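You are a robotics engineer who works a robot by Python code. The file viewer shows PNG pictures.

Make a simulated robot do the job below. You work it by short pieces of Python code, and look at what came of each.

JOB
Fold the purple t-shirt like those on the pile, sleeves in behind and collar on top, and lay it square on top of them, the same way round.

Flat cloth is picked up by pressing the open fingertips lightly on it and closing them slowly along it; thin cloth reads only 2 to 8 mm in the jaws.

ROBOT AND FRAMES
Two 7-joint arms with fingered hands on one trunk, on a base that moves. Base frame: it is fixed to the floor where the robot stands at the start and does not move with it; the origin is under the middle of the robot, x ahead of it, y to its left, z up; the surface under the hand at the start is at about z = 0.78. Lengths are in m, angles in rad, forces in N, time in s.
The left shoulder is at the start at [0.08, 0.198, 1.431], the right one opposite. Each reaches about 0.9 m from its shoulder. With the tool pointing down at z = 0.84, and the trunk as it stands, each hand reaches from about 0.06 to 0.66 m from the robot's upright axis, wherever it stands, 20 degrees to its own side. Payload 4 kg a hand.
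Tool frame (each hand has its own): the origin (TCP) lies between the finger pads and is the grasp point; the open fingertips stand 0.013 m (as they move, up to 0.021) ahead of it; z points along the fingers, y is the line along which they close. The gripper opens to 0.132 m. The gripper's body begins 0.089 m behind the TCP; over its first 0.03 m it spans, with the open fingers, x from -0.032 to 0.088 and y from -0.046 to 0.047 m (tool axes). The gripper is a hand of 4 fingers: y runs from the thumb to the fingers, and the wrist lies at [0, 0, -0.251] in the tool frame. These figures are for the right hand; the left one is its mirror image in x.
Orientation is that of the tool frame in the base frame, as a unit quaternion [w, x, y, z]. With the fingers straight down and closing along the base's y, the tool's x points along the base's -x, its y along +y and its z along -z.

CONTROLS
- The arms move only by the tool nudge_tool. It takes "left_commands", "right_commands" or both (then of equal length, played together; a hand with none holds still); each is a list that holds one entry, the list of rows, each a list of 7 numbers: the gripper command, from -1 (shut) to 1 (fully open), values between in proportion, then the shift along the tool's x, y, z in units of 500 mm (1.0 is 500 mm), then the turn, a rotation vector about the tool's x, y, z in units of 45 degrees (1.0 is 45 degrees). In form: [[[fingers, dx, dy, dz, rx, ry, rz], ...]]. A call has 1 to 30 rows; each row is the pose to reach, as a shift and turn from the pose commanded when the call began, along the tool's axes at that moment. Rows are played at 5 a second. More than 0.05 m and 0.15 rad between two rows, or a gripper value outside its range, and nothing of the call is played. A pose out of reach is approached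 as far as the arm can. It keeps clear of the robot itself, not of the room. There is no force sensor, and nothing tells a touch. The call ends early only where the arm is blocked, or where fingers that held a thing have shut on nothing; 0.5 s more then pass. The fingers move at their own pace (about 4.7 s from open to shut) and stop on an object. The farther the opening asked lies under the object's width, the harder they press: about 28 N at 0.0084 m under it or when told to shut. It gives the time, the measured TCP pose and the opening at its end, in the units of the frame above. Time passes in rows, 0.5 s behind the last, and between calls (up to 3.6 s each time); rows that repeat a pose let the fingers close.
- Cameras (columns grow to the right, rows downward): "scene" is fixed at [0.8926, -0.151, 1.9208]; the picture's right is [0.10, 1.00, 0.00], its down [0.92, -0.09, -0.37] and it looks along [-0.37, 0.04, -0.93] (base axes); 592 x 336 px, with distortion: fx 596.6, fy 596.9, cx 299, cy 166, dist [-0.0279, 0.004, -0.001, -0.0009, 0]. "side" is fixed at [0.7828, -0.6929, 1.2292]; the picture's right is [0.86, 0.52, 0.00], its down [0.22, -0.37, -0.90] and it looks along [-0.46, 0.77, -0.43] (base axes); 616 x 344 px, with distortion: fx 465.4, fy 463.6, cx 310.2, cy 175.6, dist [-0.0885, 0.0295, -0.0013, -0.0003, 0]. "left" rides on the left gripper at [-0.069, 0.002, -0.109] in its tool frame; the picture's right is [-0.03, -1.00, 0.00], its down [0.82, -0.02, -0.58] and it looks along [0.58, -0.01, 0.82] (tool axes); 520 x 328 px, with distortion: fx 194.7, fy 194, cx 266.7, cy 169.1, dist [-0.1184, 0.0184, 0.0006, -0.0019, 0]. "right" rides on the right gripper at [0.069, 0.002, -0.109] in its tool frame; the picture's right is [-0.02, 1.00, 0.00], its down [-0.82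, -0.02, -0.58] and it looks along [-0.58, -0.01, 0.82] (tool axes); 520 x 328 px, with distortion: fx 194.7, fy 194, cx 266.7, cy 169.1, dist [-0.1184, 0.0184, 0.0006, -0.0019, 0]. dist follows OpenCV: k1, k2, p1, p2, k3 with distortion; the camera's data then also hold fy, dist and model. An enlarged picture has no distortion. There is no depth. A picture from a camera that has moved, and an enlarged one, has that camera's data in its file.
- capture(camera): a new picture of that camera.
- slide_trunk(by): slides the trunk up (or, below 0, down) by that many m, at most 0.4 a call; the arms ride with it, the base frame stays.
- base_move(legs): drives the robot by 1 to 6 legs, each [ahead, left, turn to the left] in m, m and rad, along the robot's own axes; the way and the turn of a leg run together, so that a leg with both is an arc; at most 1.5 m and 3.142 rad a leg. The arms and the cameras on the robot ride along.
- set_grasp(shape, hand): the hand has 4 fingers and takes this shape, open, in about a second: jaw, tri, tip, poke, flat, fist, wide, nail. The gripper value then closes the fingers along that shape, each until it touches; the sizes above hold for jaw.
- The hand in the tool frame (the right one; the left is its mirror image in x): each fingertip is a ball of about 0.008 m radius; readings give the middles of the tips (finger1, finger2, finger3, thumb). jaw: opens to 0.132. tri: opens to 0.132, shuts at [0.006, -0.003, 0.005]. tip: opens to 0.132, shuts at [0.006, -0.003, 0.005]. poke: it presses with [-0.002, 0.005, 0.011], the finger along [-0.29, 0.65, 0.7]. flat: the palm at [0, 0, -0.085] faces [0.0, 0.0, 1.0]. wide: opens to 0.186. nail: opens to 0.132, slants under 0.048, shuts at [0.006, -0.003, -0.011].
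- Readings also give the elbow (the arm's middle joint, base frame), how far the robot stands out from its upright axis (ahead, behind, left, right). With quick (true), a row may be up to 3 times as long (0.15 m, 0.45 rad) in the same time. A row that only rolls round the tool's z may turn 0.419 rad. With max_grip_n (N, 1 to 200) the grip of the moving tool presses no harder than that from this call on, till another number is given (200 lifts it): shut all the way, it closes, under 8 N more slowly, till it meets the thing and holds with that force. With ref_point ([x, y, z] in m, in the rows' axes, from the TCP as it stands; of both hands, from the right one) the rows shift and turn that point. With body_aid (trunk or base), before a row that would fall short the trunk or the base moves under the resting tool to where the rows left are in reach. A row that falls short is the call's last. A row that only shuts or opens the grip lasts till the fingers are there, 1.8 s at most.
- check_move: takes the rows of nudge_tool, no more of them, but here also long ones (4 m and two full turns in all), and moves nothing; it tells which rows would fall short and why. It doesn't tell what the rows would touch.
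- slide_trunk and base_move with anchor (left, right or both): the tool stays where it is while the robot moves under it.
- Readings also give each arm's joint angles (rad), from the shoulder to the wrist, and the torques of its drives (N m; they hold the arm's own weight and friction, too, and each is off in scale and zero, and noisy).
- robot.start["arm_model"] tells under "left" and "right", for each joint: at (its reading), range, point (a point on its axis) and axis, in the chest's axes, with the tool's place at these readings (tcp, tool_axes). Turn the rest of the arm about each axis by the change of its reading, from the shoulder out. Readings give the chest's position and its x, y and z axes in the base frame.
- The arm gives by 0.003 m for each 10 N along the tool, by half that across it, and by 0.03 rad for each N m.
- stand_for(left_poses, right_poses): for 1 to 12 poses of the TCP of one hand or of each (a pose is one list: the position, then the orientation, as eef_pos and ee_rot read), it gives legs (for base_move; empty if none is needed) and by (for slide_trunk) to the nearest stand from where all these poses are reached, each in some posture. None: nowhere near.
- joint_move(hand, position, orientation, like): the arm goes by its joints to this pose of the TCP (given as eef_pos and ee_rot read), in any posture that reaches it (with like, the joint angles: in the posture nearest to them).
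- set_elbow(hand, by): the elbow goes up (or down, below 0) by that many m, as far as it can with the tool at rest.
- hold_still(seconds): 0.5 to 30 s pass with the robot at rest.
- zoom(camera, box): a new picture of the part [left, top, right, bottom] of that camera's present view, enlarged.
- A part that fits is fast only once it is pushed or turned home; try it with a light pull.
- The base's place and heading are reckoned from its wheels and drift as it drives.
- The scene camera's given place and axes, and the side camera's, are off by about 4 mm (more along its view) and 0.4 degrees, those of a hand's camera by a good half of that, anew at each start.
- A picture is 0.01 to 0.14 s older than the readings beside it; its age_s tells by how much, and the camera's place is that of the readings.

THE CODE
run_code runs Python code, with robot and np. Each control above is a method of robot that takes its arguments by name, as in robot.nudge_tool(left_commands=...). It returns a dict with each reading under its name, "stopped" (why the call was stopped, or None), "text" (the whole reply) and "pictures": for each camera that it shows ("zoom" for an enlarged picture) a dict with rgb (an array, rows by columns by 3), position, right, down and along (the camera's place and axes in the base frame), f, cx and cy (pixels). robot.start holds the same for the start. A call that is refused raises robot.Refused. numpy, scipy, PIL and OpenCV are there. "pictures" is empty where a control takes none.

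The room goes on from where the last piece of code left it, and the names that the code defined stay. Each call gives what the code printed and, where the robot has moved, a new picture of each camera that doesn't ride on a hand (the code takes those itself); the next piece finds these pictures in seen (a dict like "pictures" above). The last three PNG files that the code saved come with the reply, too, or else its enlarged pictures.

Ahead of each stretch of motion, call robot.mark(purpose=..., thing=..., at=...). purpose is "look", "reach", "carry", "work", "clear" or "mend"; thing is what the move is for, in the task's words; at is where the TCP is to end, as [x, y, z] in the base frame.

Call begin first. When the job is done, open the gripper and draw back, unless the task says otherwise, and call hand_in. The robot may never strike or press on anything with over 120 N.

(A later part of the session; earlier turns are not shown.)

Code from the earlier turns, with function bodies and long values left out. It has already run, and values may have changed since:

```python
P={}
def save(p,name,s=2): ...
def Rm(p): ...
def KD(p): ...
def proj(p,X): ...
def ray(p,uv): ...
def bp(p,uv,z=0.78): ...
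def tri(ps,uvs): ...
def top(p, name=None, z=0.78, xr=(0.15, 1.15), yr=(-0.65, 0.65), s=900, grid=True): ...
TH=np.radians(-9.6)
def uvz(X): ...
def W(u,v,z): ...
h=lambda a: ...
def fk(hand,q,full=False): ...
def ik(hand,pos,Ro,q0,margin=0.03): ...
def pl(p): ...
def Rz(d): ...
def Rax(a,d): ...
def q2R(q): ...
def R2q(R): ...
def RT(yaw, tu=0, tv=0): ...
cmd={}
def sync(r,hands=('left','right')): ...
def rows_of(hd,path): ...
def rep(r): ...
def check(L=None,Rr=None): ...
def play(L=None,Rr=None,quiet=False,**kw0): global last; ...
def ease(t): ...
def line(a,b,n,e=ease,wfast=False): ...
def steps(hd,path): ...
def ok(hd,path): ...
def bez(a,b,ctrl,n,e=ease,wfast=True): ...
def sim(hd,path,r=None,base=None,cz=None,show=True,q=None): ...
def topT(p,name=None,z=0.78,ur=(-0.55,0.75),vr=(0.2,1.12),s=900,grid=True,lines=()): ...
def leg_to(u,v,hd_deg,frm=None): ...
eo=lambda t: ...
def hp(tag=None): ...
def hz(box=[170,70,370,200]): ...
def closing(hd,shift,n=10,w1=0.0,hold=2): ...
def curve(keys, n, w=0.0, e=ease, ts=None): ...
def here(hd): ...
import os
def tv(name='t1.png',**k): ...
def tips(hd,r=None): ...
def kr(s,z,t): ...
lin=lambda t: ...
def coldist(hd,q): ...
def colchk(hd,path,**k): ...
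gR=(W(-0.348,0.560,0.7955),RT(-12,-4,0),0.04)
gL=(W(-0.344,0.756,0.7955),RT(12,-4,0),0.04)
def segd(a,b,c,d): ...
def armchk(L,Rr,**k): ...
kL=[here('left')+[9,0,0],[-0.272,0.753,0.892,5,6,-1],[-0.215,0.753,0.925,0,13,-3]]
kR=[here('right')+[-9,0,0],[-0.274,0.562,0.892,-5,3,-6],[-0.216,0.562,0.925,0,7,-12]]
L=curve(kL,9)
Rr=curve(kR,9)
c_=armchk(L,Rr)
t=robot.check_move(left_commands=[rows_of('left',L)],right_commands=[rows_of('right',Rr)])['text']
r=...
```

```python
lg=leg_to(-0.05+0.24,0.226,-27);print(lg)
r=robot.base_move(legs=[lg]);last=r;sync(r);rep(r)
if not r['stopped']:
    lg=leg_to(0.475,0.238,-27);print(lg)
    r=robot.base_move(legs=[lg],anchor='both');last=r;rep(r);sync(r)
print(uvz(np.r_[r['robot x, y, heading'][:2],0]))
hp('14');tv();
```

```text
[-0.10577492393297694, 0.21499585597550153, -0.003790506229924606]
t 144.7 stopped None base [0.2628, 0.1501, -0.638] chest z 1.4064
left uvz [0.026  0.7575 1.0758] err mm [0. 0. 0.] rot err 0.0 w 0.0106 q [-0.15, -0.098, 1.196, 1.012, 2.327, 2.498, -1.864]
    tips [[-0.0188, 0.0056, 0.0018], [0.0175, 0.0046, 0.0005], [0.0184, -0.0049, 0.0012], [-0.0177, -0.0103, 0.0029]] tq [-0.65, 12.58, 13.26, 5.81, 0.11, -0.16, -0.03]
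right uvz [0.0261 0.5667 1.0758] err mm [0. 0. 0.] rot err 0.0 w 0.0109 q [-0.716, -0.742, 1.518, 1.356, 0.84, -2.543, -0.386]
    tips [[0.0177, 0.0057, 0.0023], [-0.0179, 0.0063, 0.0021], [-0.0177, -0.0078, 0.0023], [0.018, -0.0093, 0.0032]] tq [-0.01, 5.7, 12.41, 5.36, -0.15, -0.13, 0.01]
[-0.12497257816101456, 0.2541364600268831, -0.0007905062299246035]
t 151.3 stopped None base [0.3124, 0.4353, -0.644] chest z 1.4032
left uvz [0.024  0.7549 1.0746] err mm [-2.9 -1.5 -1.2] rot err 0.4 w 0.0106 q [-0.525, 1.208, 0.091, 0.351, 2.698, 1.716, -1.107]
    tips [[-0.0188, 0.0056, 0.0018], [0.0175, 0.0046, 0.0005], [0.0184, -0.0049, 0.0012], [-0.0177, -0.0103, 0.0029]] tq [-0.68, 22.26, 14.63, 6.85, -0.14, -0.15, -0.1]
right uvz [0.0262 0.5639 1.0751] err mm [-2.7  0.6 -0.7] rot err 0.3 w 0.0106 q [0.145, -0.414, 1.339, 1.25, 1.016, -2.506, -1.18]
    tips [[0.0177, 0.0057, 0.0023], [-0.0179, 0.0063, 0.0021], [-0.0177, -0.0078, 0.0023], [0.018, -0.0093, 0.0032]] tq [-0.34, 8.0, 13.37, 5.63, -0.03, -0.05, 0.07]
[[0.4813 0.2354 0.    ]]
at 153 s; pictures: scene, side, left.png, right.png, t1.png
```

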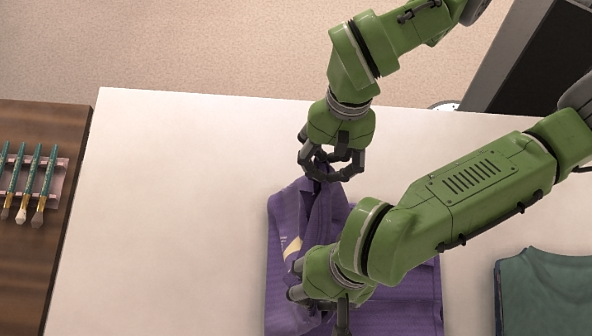

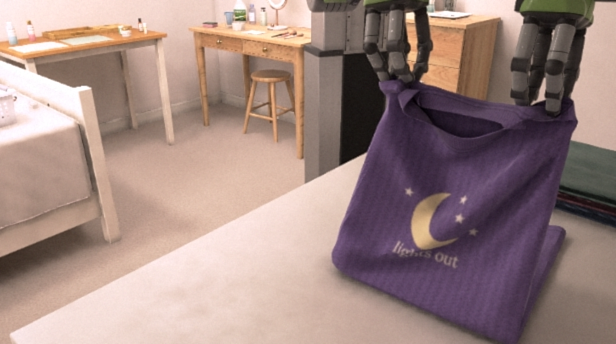

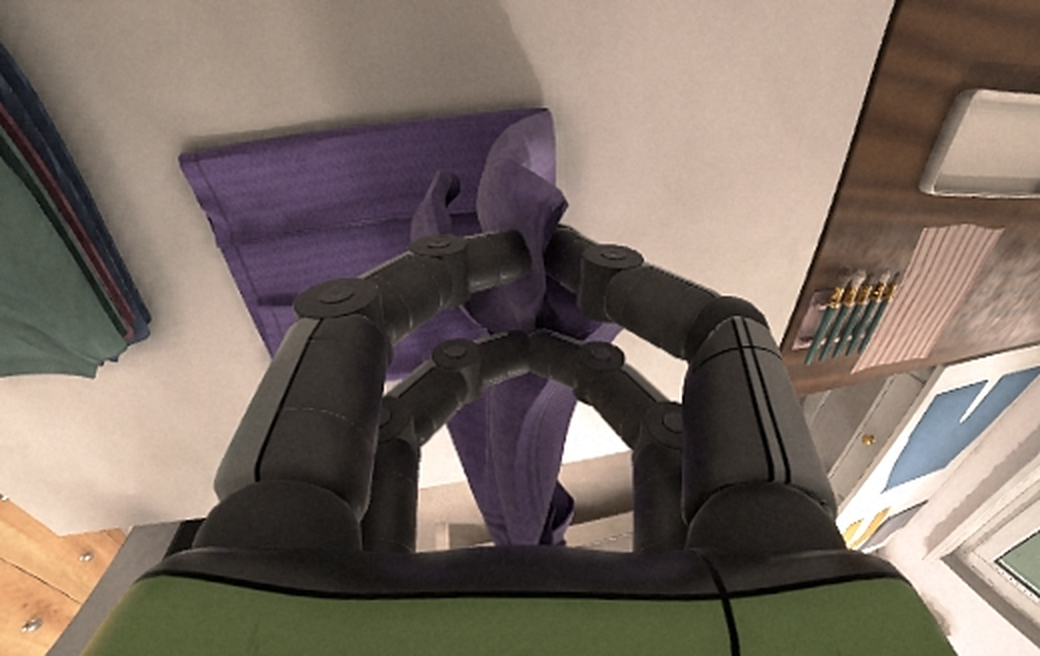

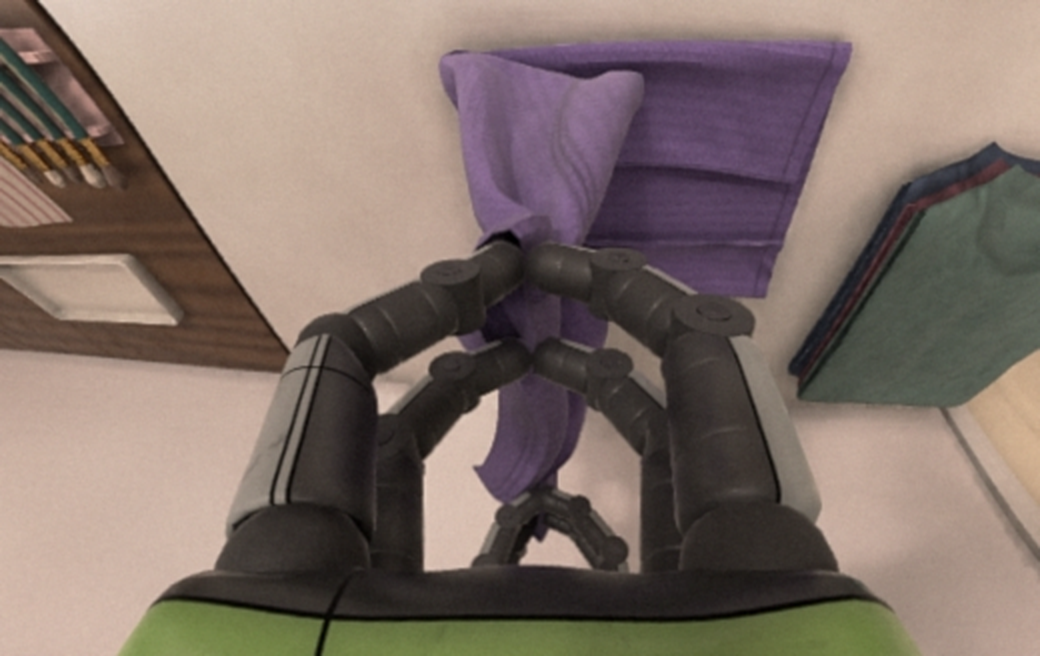

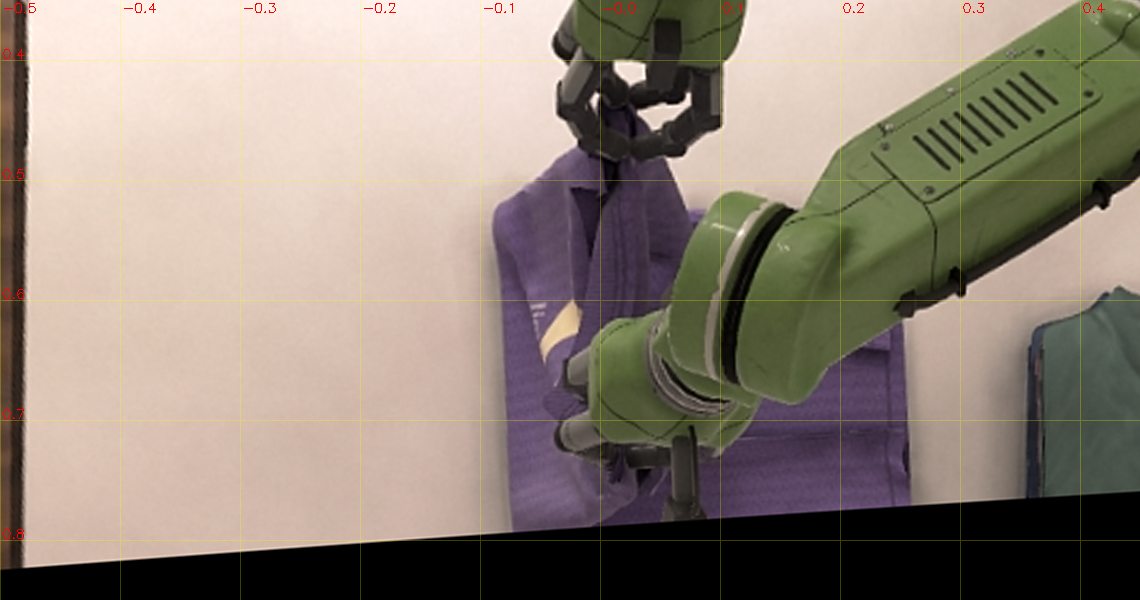

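```python
zr=robot.zoom(camera='right',box=[200,10,400,150])['pictures']['zoom'];save(zr,'z.png')
zl=robot.zoom(camera='left',box=[110,40,310,190])['pictures']['zoom'];save(zl,'z2.png')
zs=robot.zoom(camera='scene',box=[255,150,425,336])['pictures']['zoom'];save(zs,'z3.png')
print(uvz(zr['position']),uvz(zl['position']))
for z in (0.80,0.85,0.9,0.95): print(z,uvz(bp(P['right14'],[h([641,78])],z)),uvz(bp(P['left14'],[h([445,173])],z)))
print('hem R',uvz(bp(P['right14'],[h([852,43]),h([765,297]),h([470,52])],0.785)),'hem L',uvz(bp(P['left14'],[h([180,157]),h([545,108])],0.785)))
```

```text
[[0.0413 0.4728 1.1674]] [[0.0501 0.8185 1.1847]]
0.8 [[0.0862 0.5505 0.8   ]] [[0.0439 0.7601 0.8   ]]
0.85 [[0.0801 0.5399 0.85  ]] [[0.0447 0.7678 0.85  ]]
0.9 [[0.074  0.5294 0.9   ]] [[0.0455 0.7754 0.9   ]]
0.95 [[0.0679 0.5188 0.95  ]] [[0.0464 0.783  0.95  ]]
hem R [[ 0.2573  0.5173  0.785 ]
 [ 0.2765  0.7929  0.785 ]
 [-0.0581  0.5307  0.785 ]] hem L [[ 0.2745  0.7901  0.785 ]
 [-0.0538  0.8148  0.785 ]]
at 157 s; pictures: z.png, z2.png, z3.png
```

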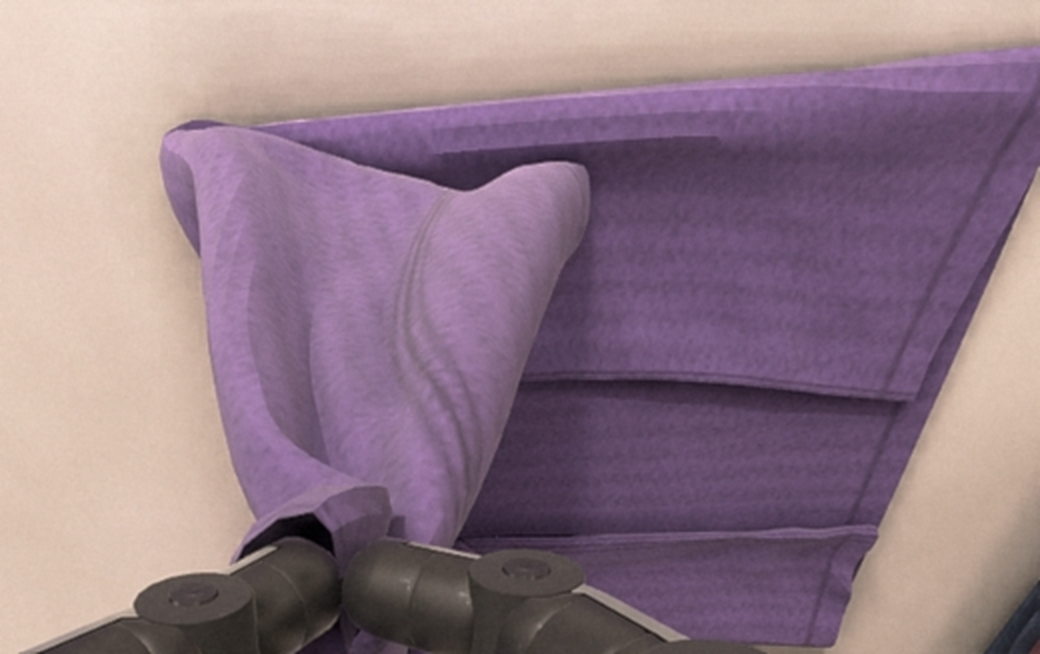

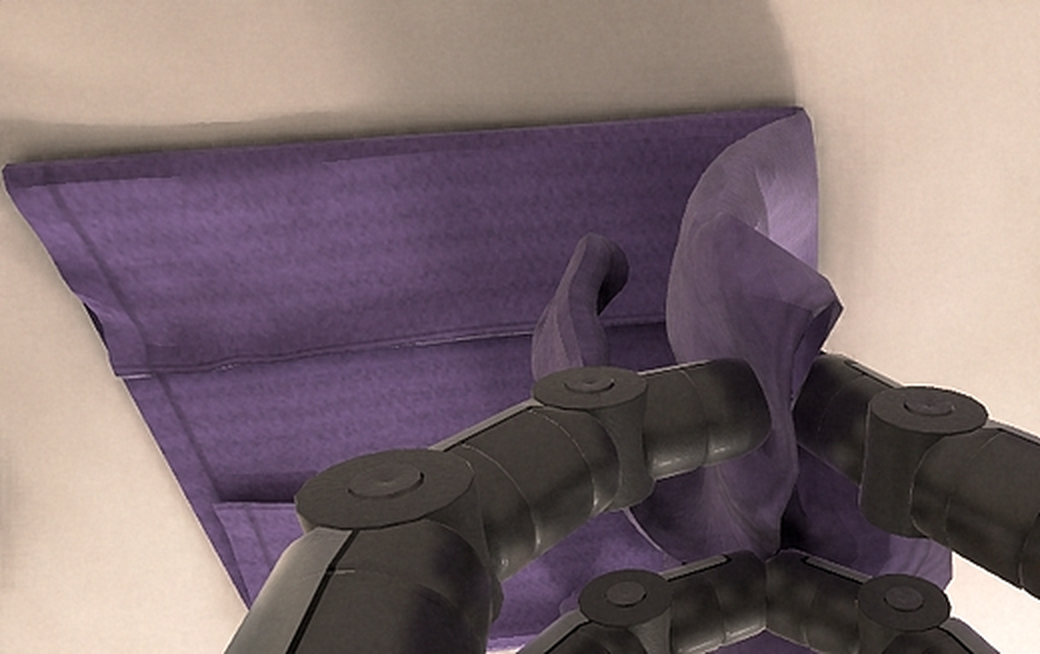

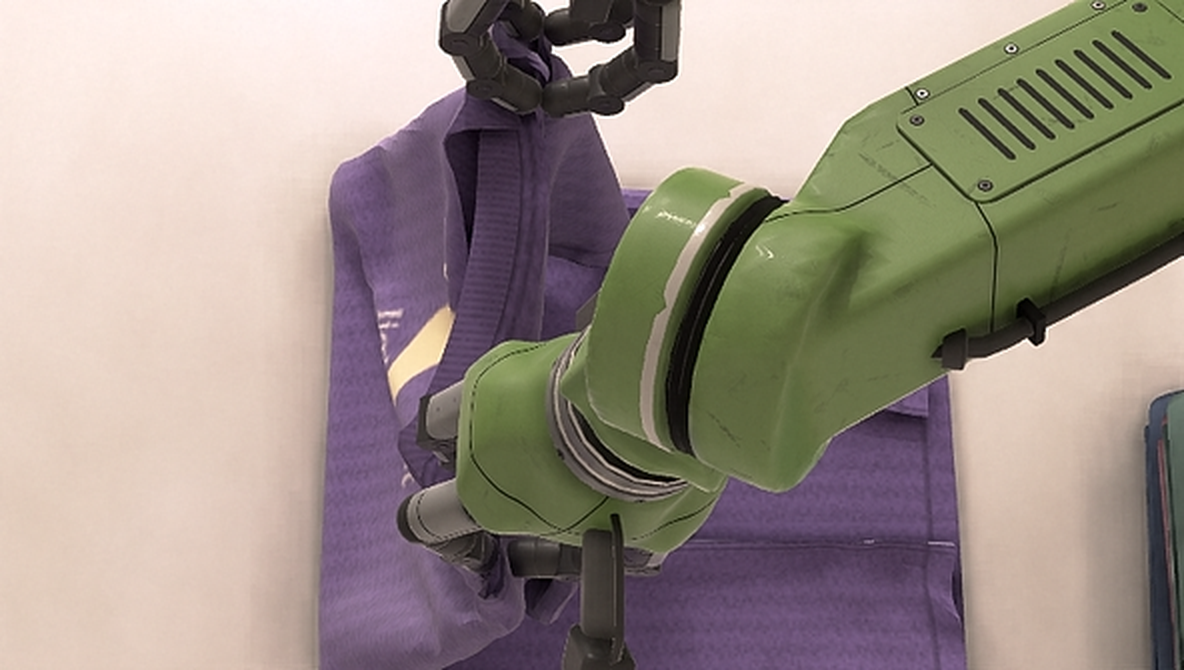

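```python
kL=[here('left')+[0,13,-3],[0.018,0.755,1.035,0,19,-3],[0.026,0.754,0.985,0,23,-3]]
kR=[here('right')+[0,7,-12],[0.016,0.563,1.035,0,15,-11],[0.020,0.562,0.985,0,20,-9]]
L=curve(kL,7);Rr=curve(kR,7)
c_=armchk(L,Rr);print(c_,steps('left',L),steps('right',Rr));t=robot.check_move(left_commands=[rows_of('left',L)],right_commands=[rows_of('right',Rr)])['text'];print(t)
if t.startswith('every') and c_['arm']>0.13 and c_['colR']>0.015:
    r=play(L,Rr)
    if r['stopped']: sync(r)
    hp('15')
    z=robot.zoom(camera='side',box=[300,100,600,344])['pictures']['zoom'];save(z,'z2.png')
```

```text
{'arm': 0.183, 'colL': 0.186, 'colR': 0.021, 'err': 0.0102, 'qL': array([-0.5 ,  1.01, -0.21,  0.88,  2.83,  1.57, -1.07]), 'qR': array([ 0.01, -0.4 ,  0.96,  1.45,  0.47, -2.08, -1.41])} (np.float64(0.0165), 0.034) (np.float64(0.0164), 0.045)
left hand would fall short: row 7 (row 7: joint 5 at its end (1 is at the shoulder); short by 0.01 m and 0.017 rad; another posture of the arm reaches the last pose; with body_aid the robot looks for a place from which the rows are in reach)
left fingertips at the last pose, as now bent (base frame): [[0.766, -0.096, 0.983], [0.731, -0.091, 0.982], [0.729, -0.099, 0.986], [0.764, -0.11, 0.988]]
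right fingertips at the last pose, as now bent (base frame): [[0.541, -0.065, 0.979], [0.577, -0.07, 0.983], [0.574, -0.082, 0.989], [0.538, -0.079, 0.983]]
at 161 s; pictures: scene, side
```

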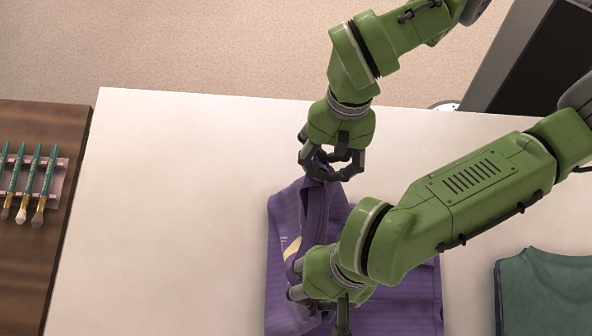

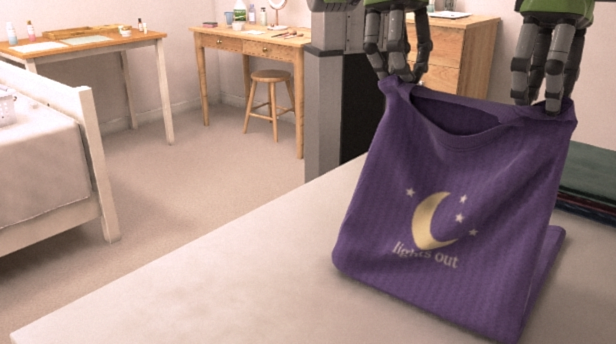

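```python
done=False
for tu,tv_ in [(18,-10),(15,-12),(12,-12)]:
    kL=[here('left')+[0,13,-3],[0.022,0.755,1.035,0,(13+tu)/2,(tv_-3)/2],[0.032,0.754,0.985,0,tu,tv_]]
    kR=[here('right')+[0,7,-12],[0.020,0.563,1.035,0,15,-11],[0.026,0.562,0.985,0,20,-9]]
    L=curve(kL,7);Rr=curve(kR,7)
    c_=armchk(L,Rr);t=robot.check_move(left_commands=[rows_of('left',L)],right_commands=[rows_of('right',Rr)])['text'];print(tu,tv_,c_,t.split('\n')[0])
    if t.startswith('every') and c_['arm']>0.13 and c_['colR']>0.015:
        r=play(L,Rr);done=True
        if r['stopped']: sync(r)
        break
hp('15')
z=robot.zoom(camera='side',box=[300,100,600,344])['pictures']['zoom'];save(z,'z2.png')
for tuL,tvL,tuR,tvR in [(30,0,26,-8),(30,-8,26,-12),(26,-8,22,-12),(22,-5,20,-10)]:
    kL=[here('left')+[0,tu,tv_],[0.13,0.750,0.912,-4,(tu+tuL)/2,(tv_+tvL)/2],[0.25,0.744,0.825,-10,tuL,tvL]]
    kR=[here('right')+[0,20,-9],[0.12,0.558,0.912,4,23,-10],[0.238,0.553,0.825,10,tuR,tvR]]
    L=curve(kL,14);Rr=curve(kR,14)
    print(tuL,tvL,armchk(L,Rr),robot.check_move(left_commands=[rows_of('left',L)],right_commands=[rows_of('right',Rr)])['text'].split('\n')[0])
```

```text
18 -10 {'arm': 0.159, 'colL': 0.169, 'colR': 0.018, 'err': 0.0, 'qL': array([-0.54,  0.86,  0.17,  0.6 ,  2.72,  1.51, -0.99]), 'qR': array([-0.01, -0.41,  0.96,  1.45,  0.47, -2.09, -1.4 ])} every row is in reach
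t 166.0 stopped None base [0.3124, 0.4353, -0.644] chest z 1.4032
left uvz [0.035  0.7538 0.9861] err mm [0.3 3.  1.1] rot err 0.4 w 0.0106 q [-0.543, 0.829, 0.204, 0.62, 2.705, 1.534, -1.007]
    tips [[-0.0188, 0.0056, 0.0018], [0.0175, 0.0046, 0.0005], [0.0184, -0.0049, 0.0012], [-0.0177, -0.0103, 0.0029]] tq [-0.88, 20.98, 13.74, 6.61, -0.11, -0.47, -0.04]
right uvz [0.0286 0.5619 0.986 ] err mm [0.3 2.6 1. ] rot err 0.1 w 0.0096 q [-0.014, -0.419, 0.958, 1.468, 0.475, -2.096, -1.386]
    tips [[0.0177, 0.0057, 0.0023], [-0.0175, 0.0047, 0.0026], [-0.0179, -0.0049, 0.0014], [0.018, -0.0093, 0.0032]] tq [0.05, 7.65, 11.75, 5.77, -0.41, -0.02, 0.03]
30 0 {'arm': 0.129, 'colL': 0.129, 'colR': 0.02, 'err': 0.0647, 'qL': array([-0.25,  0.36, -0.21,  1.55,  2.83,  1.71, -1.53]), 'qR': array([-0.74, -0.41,  0.67,  1.28,  0.1 , -1.84, -0.88])} left hand would fall short: row 8, 9, 10, 11, 12, 13, 14 (row 8: joint 5 at its end (1 is at the shoulder); short by 0.023 m and 0.035 rad; another posture of the arm reaches the last pose; with body_aid the robot looks for a place from which the rows are in reach)
30 -8 {'arm': 0.124, 'colL': 0.114, 'colR': 0.02, 'err': 0.0521, 'qL': array([-0.3 ,  0.28, -0.21,  1.6 ,  2.83,  1.5 , -1.39]), 'qR': array([-0.75, -0.46,  0.65,  1.33,  0.04, -1.75, -0.89])} left hand would fall short: row 9, 10, 11, 12, 13, 14 (row 9: joint 5 at its end (1 is at the shoulder); short by 0.02 m and 0.017 rad; another posture of the arm reaches the last pose; with body_aid the robot looks for a place from which the rows are in reach)
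26 -8 {'arm': 0.137, 'colL': 0.117, 'colR': 0.02, 'err': 0.0344, 'qL': array([-0.29,  0.31, -0.21,  1.56,  2.83,  1.52, -1.42]), 'qR': array([-0.7 , -0.48,  0.67,  1.36,  0.1 , -1.72, -0.96])} left hand would fall short: row 11, 12, 13, 14 (row 11: joint 3, 5 at its end (1 is at the shoulder); short by 0.024 m and 0.035 rad; another posture of the arm reaches the last pose; with body_aid the robot looks for a place from which the rows are in reach)
22 -5 {'arm': 0.143, 'colL': 0.117, 'colR': 0.02, 'err': 0.0215, 'qL': array([-0.27,  0.36, -0.21,  1.49,  2.83,  1.6 , -1.48]), 'qR': array([-0.66, -0.47,  0.68,  1.35,  0.16, -1.75, -0.99])} left hand would fall short: row 12, 13, 14 (row 12: joint 3, 5 at its end (1 is at the shoulder); short by 0.011 m and 0.017 rad; another posture of the arm reaches the last pose; with body_aid the robot looks for a place from which the rows are in reach)
at 166 s; pictures: scene, side, left.png, right.png, z2.png
```

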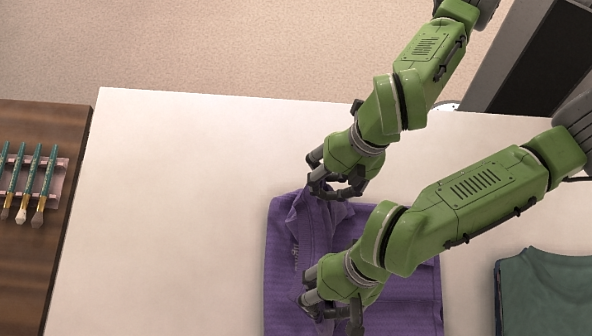

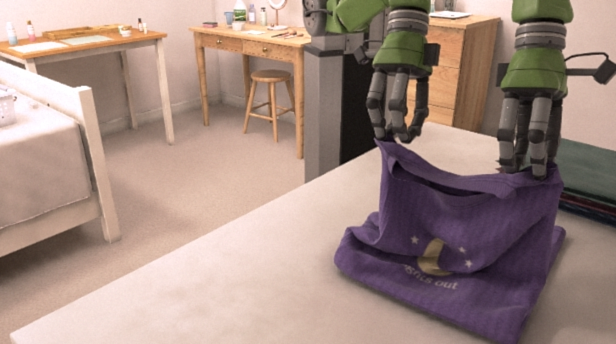

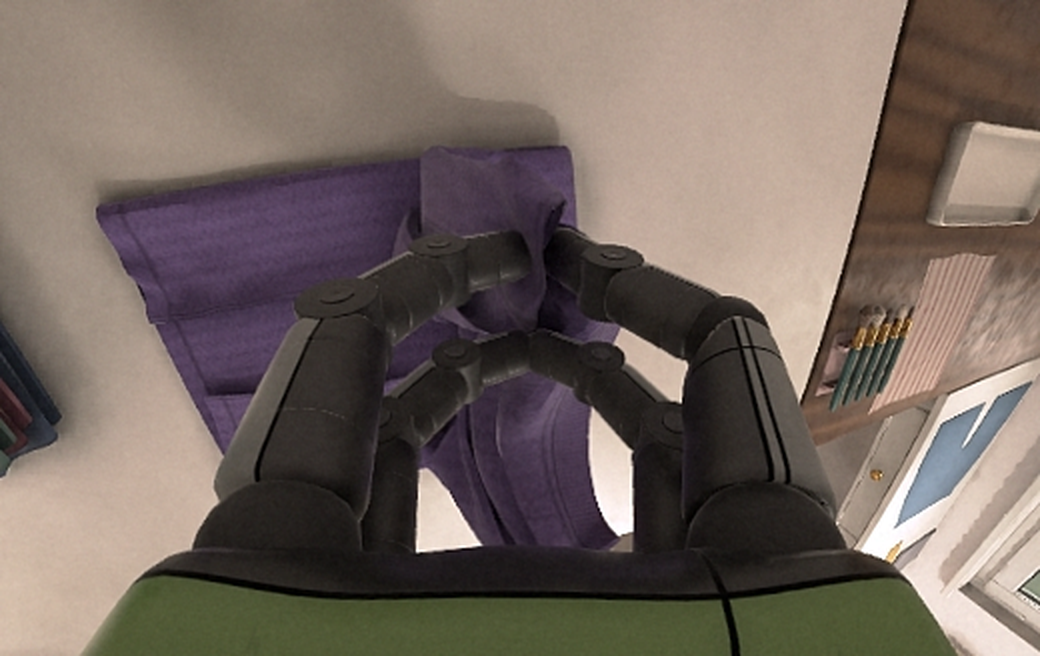

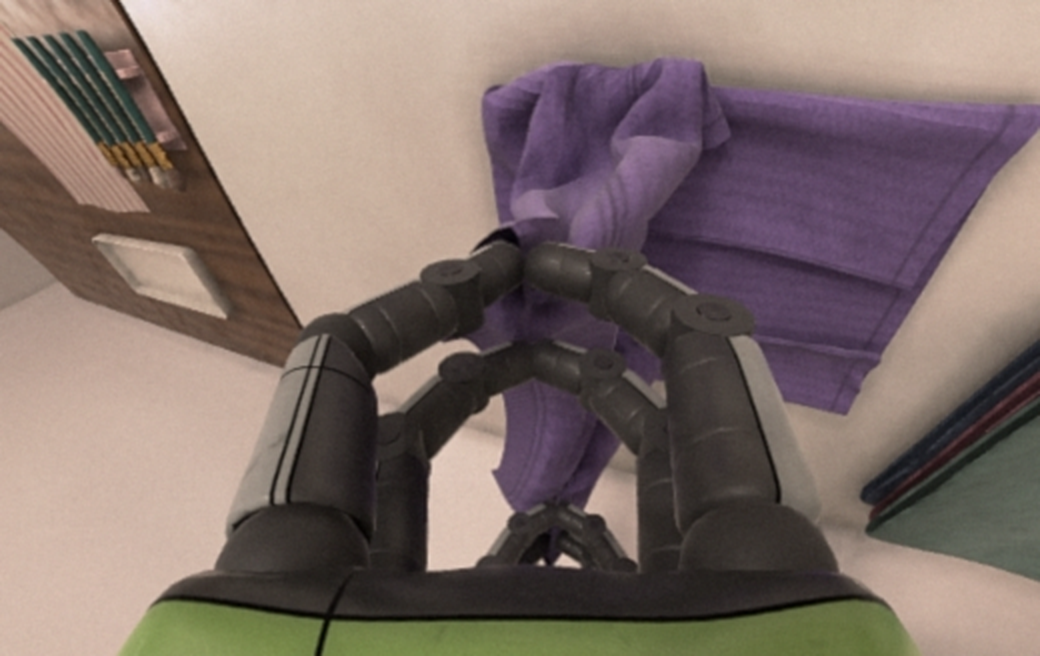

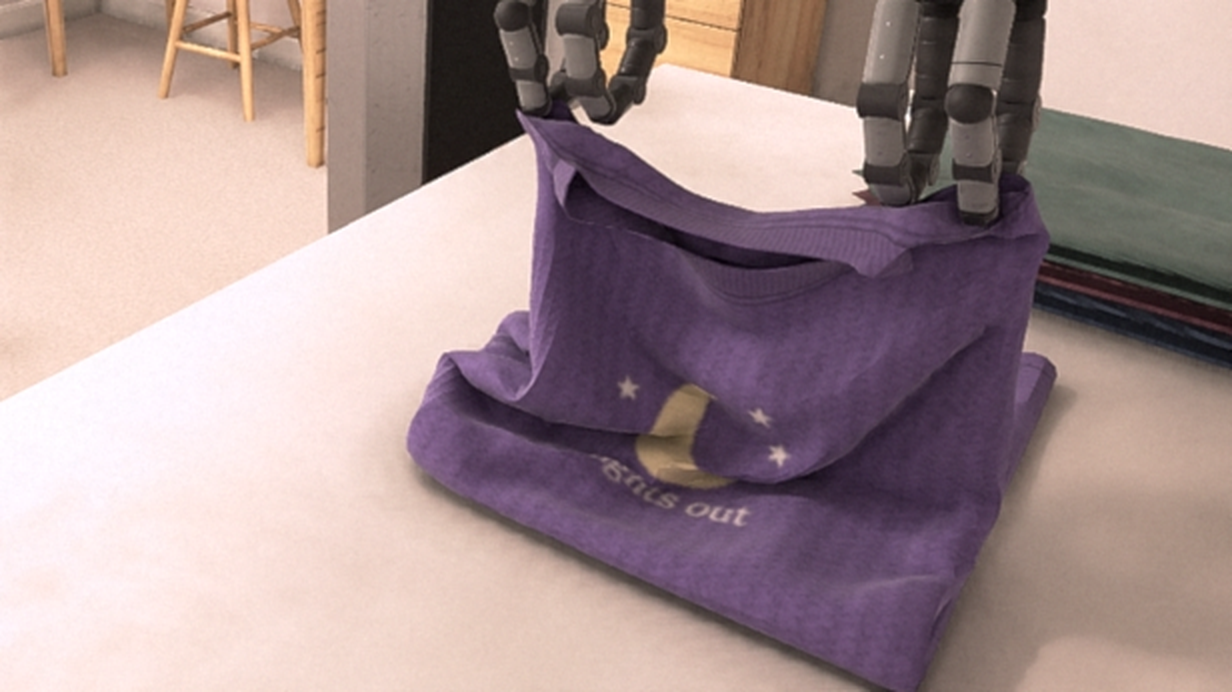

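```python
robot.mark(purpose='mend',thing='open the cross fold of the purple t-shirt, so the near sleeve lies flat again',at=W(-0.34,0.56,0.85).round(3).tolist())
lg=leg_to(0.4813-0.265,0.237,-27.3);print(lg)
r=robot.base_move(legs=[lg]);last=r;sync(r);rep(r)
hp('16');tv();
```

```text
[0.1229347123208231, -0.23476778693105535, -2.649398590759411e-05]
t 168.8 stopped None base [0.2738, 0.1671, -0.641] chest z 1.4032
left uvz [-0.2352  0.7593  0.9852] err mm [0. 0. 0.] rot err 0.0 w 0.0106 q [-0.543, 0.829, 0.204, 0.62, 2.705, 1.536, -1.007]
    tips [[-0.0188, 0.0056, 0.0018], [0.0175, 0.0046, 0.0005], [0.0184, -0.0049, 0.0012], [-0.0177, -0.0103, 0.0029]] tq [-0.16, 20.47, 14.45, 6.78, -0.2, -0.39, -0.12]
right uvz [-0.2423  0.5676  0.9849] err mm [0. 0. 0.] rot err 0.0 w 0.0096 q [-0.012, -0.417, 0.956, 1.468, 0.475, -2.096, -1.388]
    tips [[0.0177, 0.0057, 0.0023], [-0.0175, 0.0047, 0.0026], [-0.0179, -0.0049, 0.0014], [0.018, -0.0093, 0.0032]] tq [-1.05, 6.85, 12.28, 6.22, -0.34, -0.16, 0.09]
at 170 s; pictures: scene, side, left.png, right.png, t1.png
```

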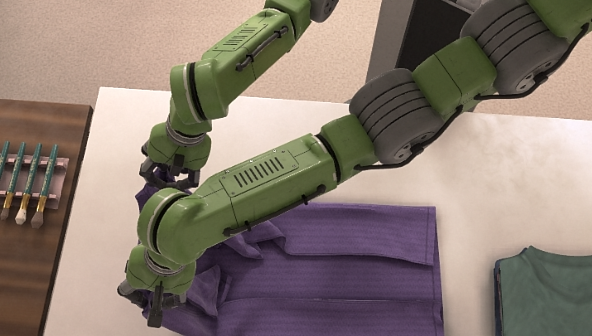

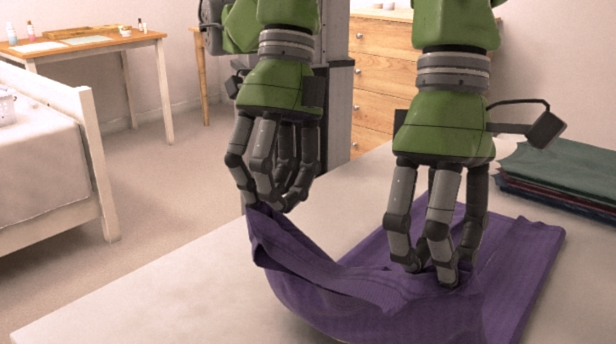

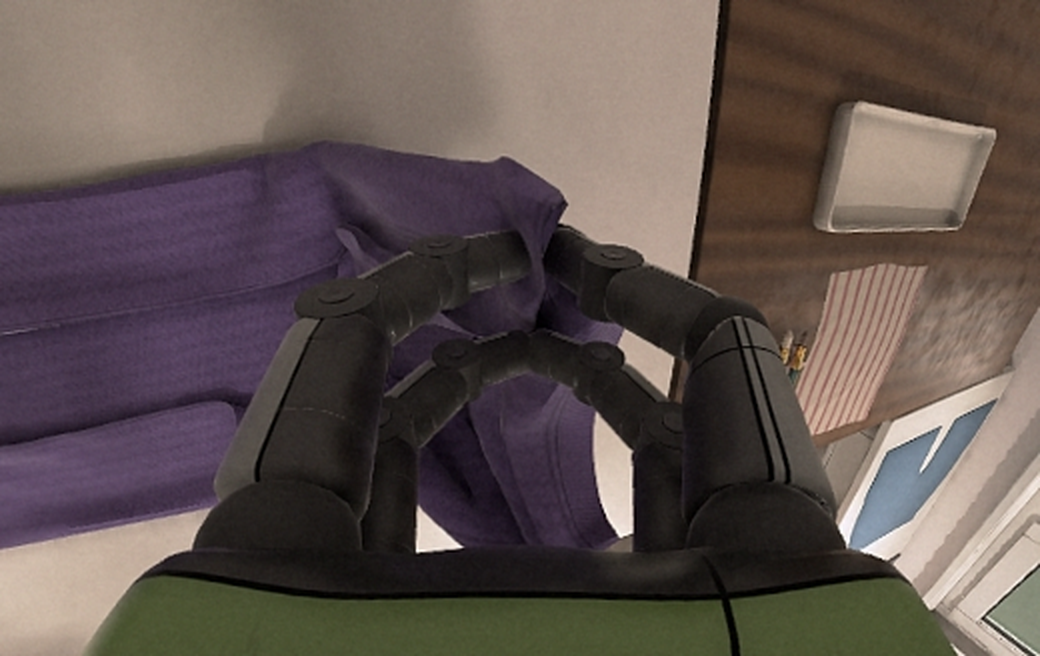

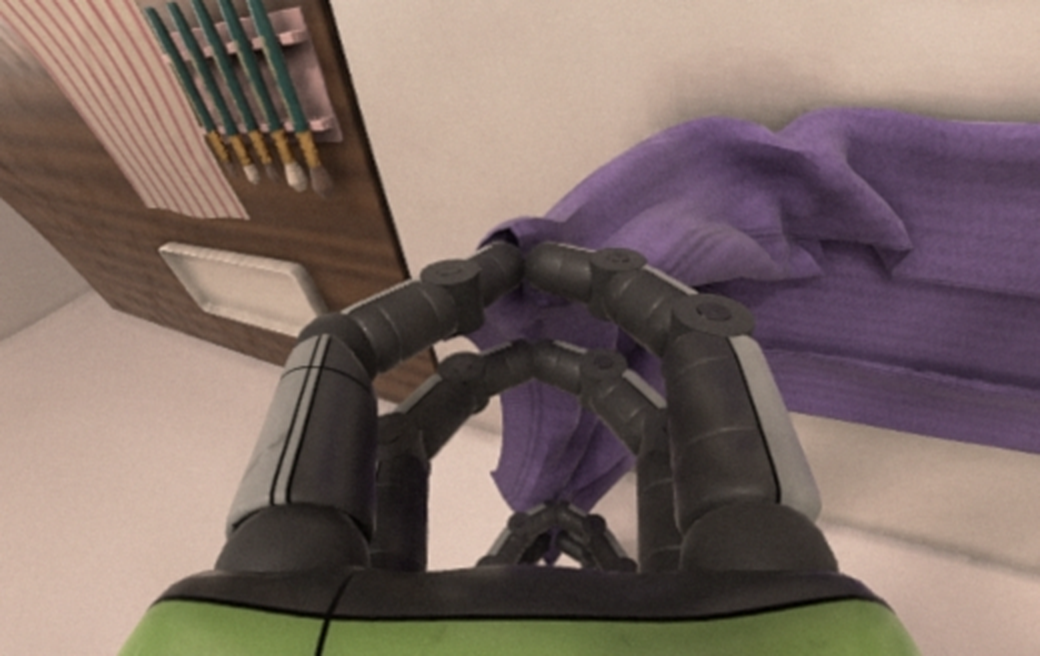

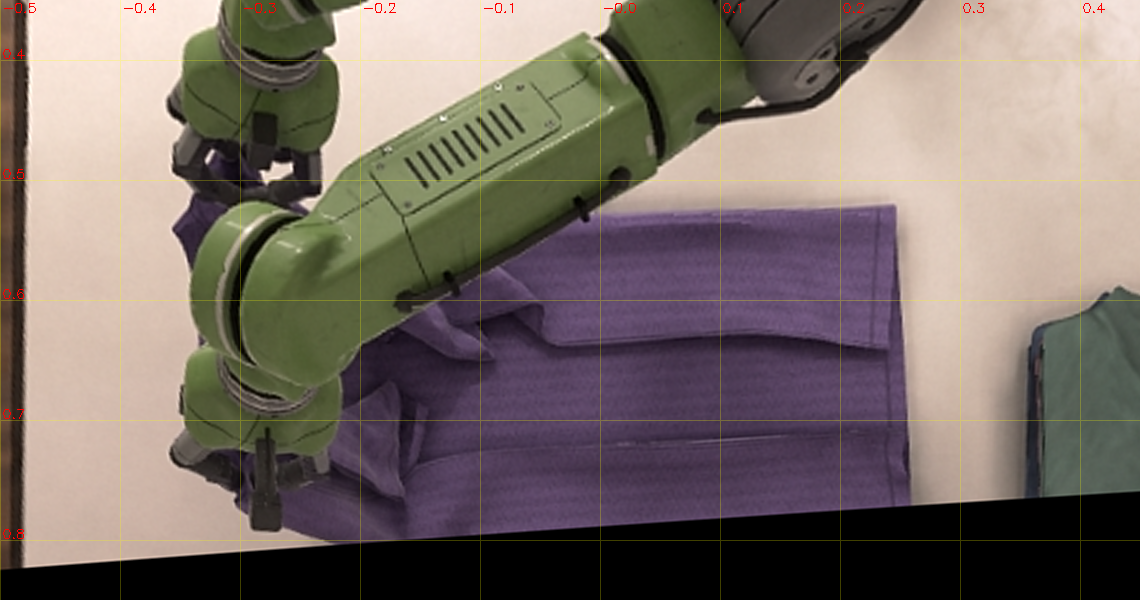

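```python
r=robot.slide_trunk(by=-0.11);last=r;sync(r)
x,y,t=last['robot x, y, heading'];b=uvz(np.array([x,y,0]))[0]
lg=leg_to(b[0]-0.125,b[1],np.degrees(t-TH));print(lg)
r=robot.base_move(legs=[lg]);last=r;sync(r);rep(r)
hL=here('left');hR=here('right')
kL=[hL+[0,18,-10],[hL[0]-0.006,hL[1]+0.003,0.815,6,14,-8]]
kR=[hR+[0,20,-9],[hR[0]-0.006,hR[1]-0.003,0.815,-6,10,-4]]
L=curve(kL,5);Rr=curve(kR,5)
c_=armchk(L,Rr);t=robot.check_move(left_commands=[rows_of('left',L)],right_commands=[rows_of('right',Rr)])['text'];print(c_,t.split('\n')[0])
if t.startswith('every') and c_['colR']>0.012:
    r=play(L,Rr)
    if r['stopped']: sync(r)
hp('17');tv();
```

```text
[0.056922757186680106, -0.11130770961881654, 0.0]
t 173.7 stopped None base [0.2464, 0.0412, -0.644] chest z 1.2935
left uvz [-0.3644  0.7569  0.8756] err mm [0. 0. 0.] rot err 0.0 w 0.0106 q [-0.543, 0.833, 0.197, 0.621, 2.705, 1.534, -1.007]
    tips [[-0.0188, 0.0056, 0.0018], [0.0175, 0.0046, 0.0005], [0.0184, -0.0049, 0.0012], [-0.0177, -0.0103, 0.0029]] tq [-0.1, 20.4, 14.25, 7.03, -0.18, -0.35, -0.13]
right uvz [-0.371   0.5651  0.8752] err mm [0. 0. 0.] rot err 0.0 w 0.0096 q [-0.012, -0.419, 0.958, 1.464, 0.473, -2.093, -1.389]
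    tips [[0.0177, 0.0057, 0.0023], [-0.0175, 0.0047, 0.0026], [-0.0179, -0.0049, 0.0014], [0.018, -0.0093, 0.0032]] tq [-0.89, 6.83, 12.24, 6.21, -0.41, -0.17, 0.08]
{'arm': 0.16, 'colL': 0.172, 'colR': 0.022, 'err': 0.0141, 'qL': array([-0.54,  1.2 , -0.21,  0.33,  2.83,  1.19, -0.77]), 'qR': array([ 0.08, -0.28,  0.88,  1.24,  0.6 , -2.09, -1.33])} left hand would fall short: row 4, 5 (row 4: the arm is stretched; short by 0.013 m and 0.035 rad; the last pose is in reach with the trunk moved by -0.05 m; with body_aid the robot looks for a place from which the rows are in reach)
at 175 s; pictures: scene, side, left.png, right.png, t1.png
```

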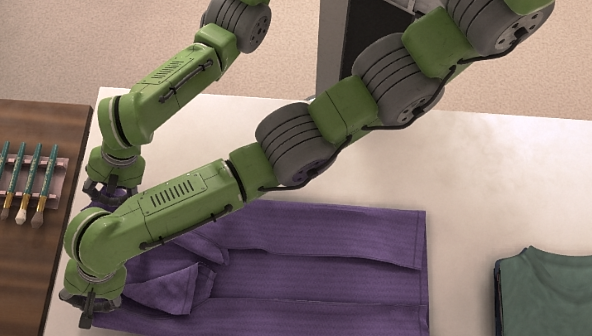

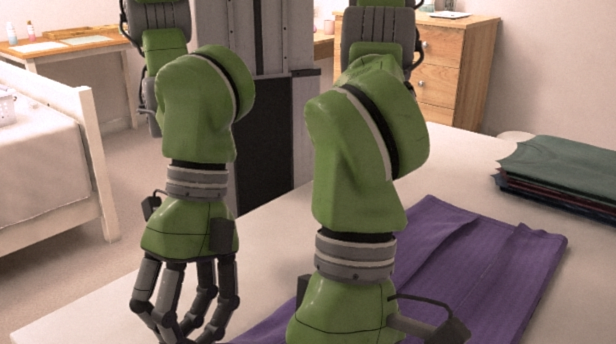

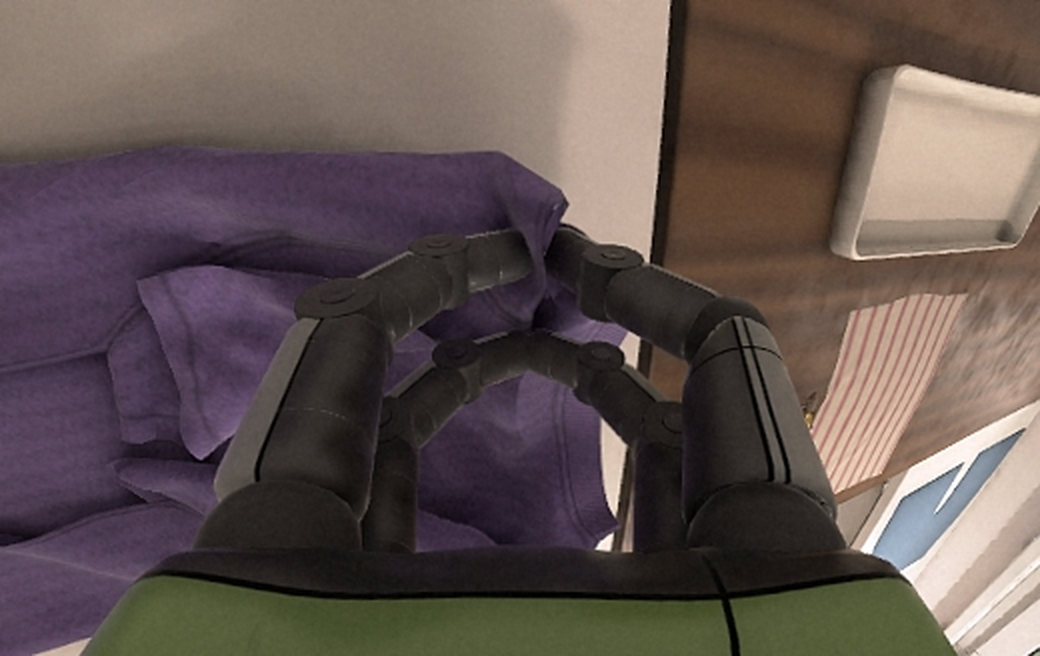

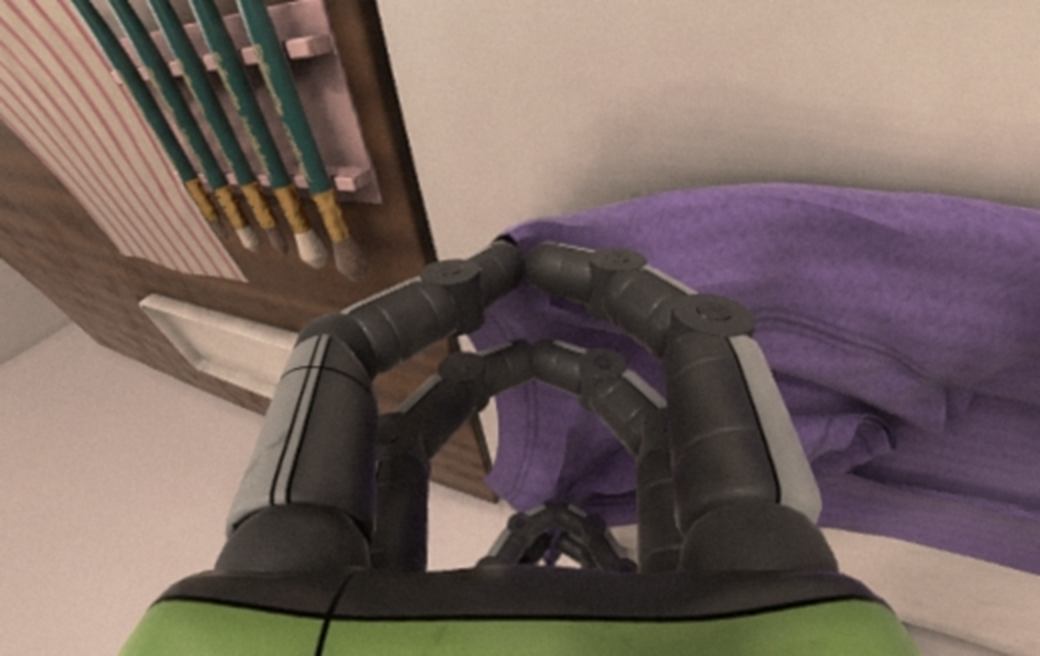

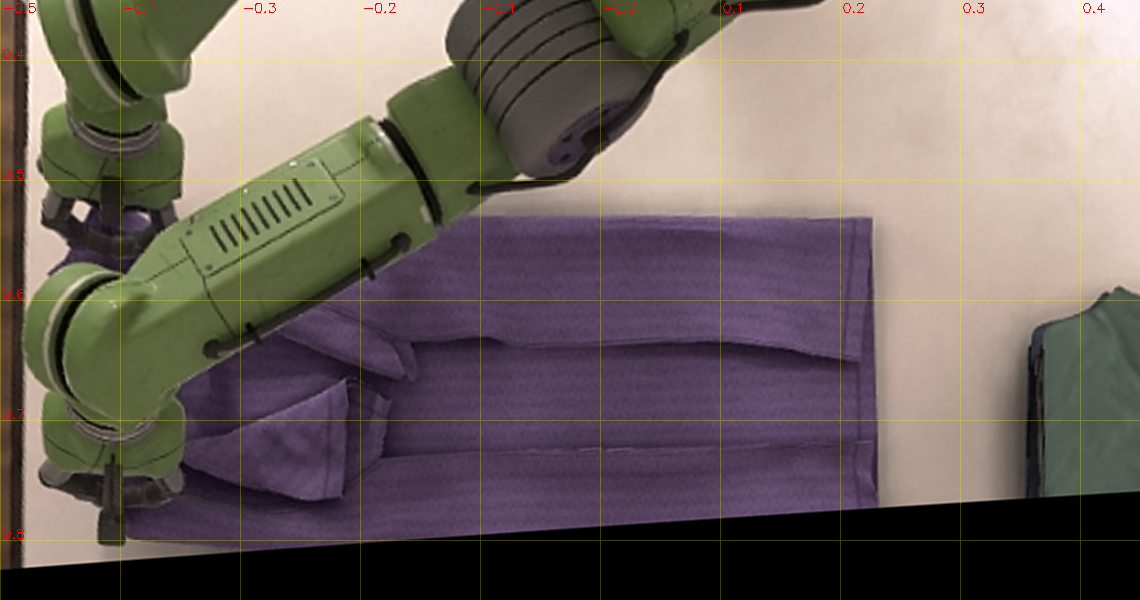

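```python
r=robot.slide_trunk(by=-0.06);last=r;sync(r)
hR=here('right')
kR=[hR+[0,20,-9,0.0],[hR[0]-0.002,hR[1]-0.002,0.820,-4,10,-4,0.025],[hR[0]-0.004,hR[1]-0.004,0.826,-10,0,0,0.05]]
Rr=curve(kR,9,e=lin);print(colchk('right',Rr),ok('right',Rr))
r=play(None,Rr)
if r['stopped']: sync(r)
hp('18');os.remove('left.png')
zr=robot.zoom(camera='right',box=[170,70,370,200])['pictures']['zoom'];save(zr,'z.png')
topT(P['right18'],'t2.png',z=0.79,vr=(0.47,0.72),ur=(-0.48,-0.1),s=2400);
```

```text
(0.023, 0.0) every row is in reach
t 179.4 stopped None base [0.2465, 0.0415, -0.644] chest z 1.2336
left uvz [-0.3631  0.7571  0.8162] err mm [ 0.6  0.2 -0.4] rot err 0.1 w 0.0106 q [-0.543, 0.833, 0.195, 0.623, 2.705, 1.536, -1.007]
    tips [[-0.0188, 0.0056, 0.0018], [0.0175, 0.0046, 0.0005], [0.0184, -0.0049, 0.0012], [-0.0177, -0.0103, 0.0029]] tq [-0.7, 20.24, 14.23, 6.77, -0.11, -0.33, -0.08]
right uvz [-0.3755  0.5605  0.8251] err mm [-1.4 -1.6 -0.9] rot err 0.2 w 0.0502 q [0.147, -0.234, 1.201, 0.965, 0.984, -2.501, -1.037]
    tips [[0.0182, 0.0324, 0.004], [-0.018, 0.0327, 0.0045], [-0.0181, -0.0329, 0.0051], [0.0178, -0.0325, 0.0051]] tq [-0.1, 9.7, 13.24, 5.85, -0.11, -0.1, 0.05]
at 179 s; pictures: scene, side, right.png, z.png, t2.png
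```

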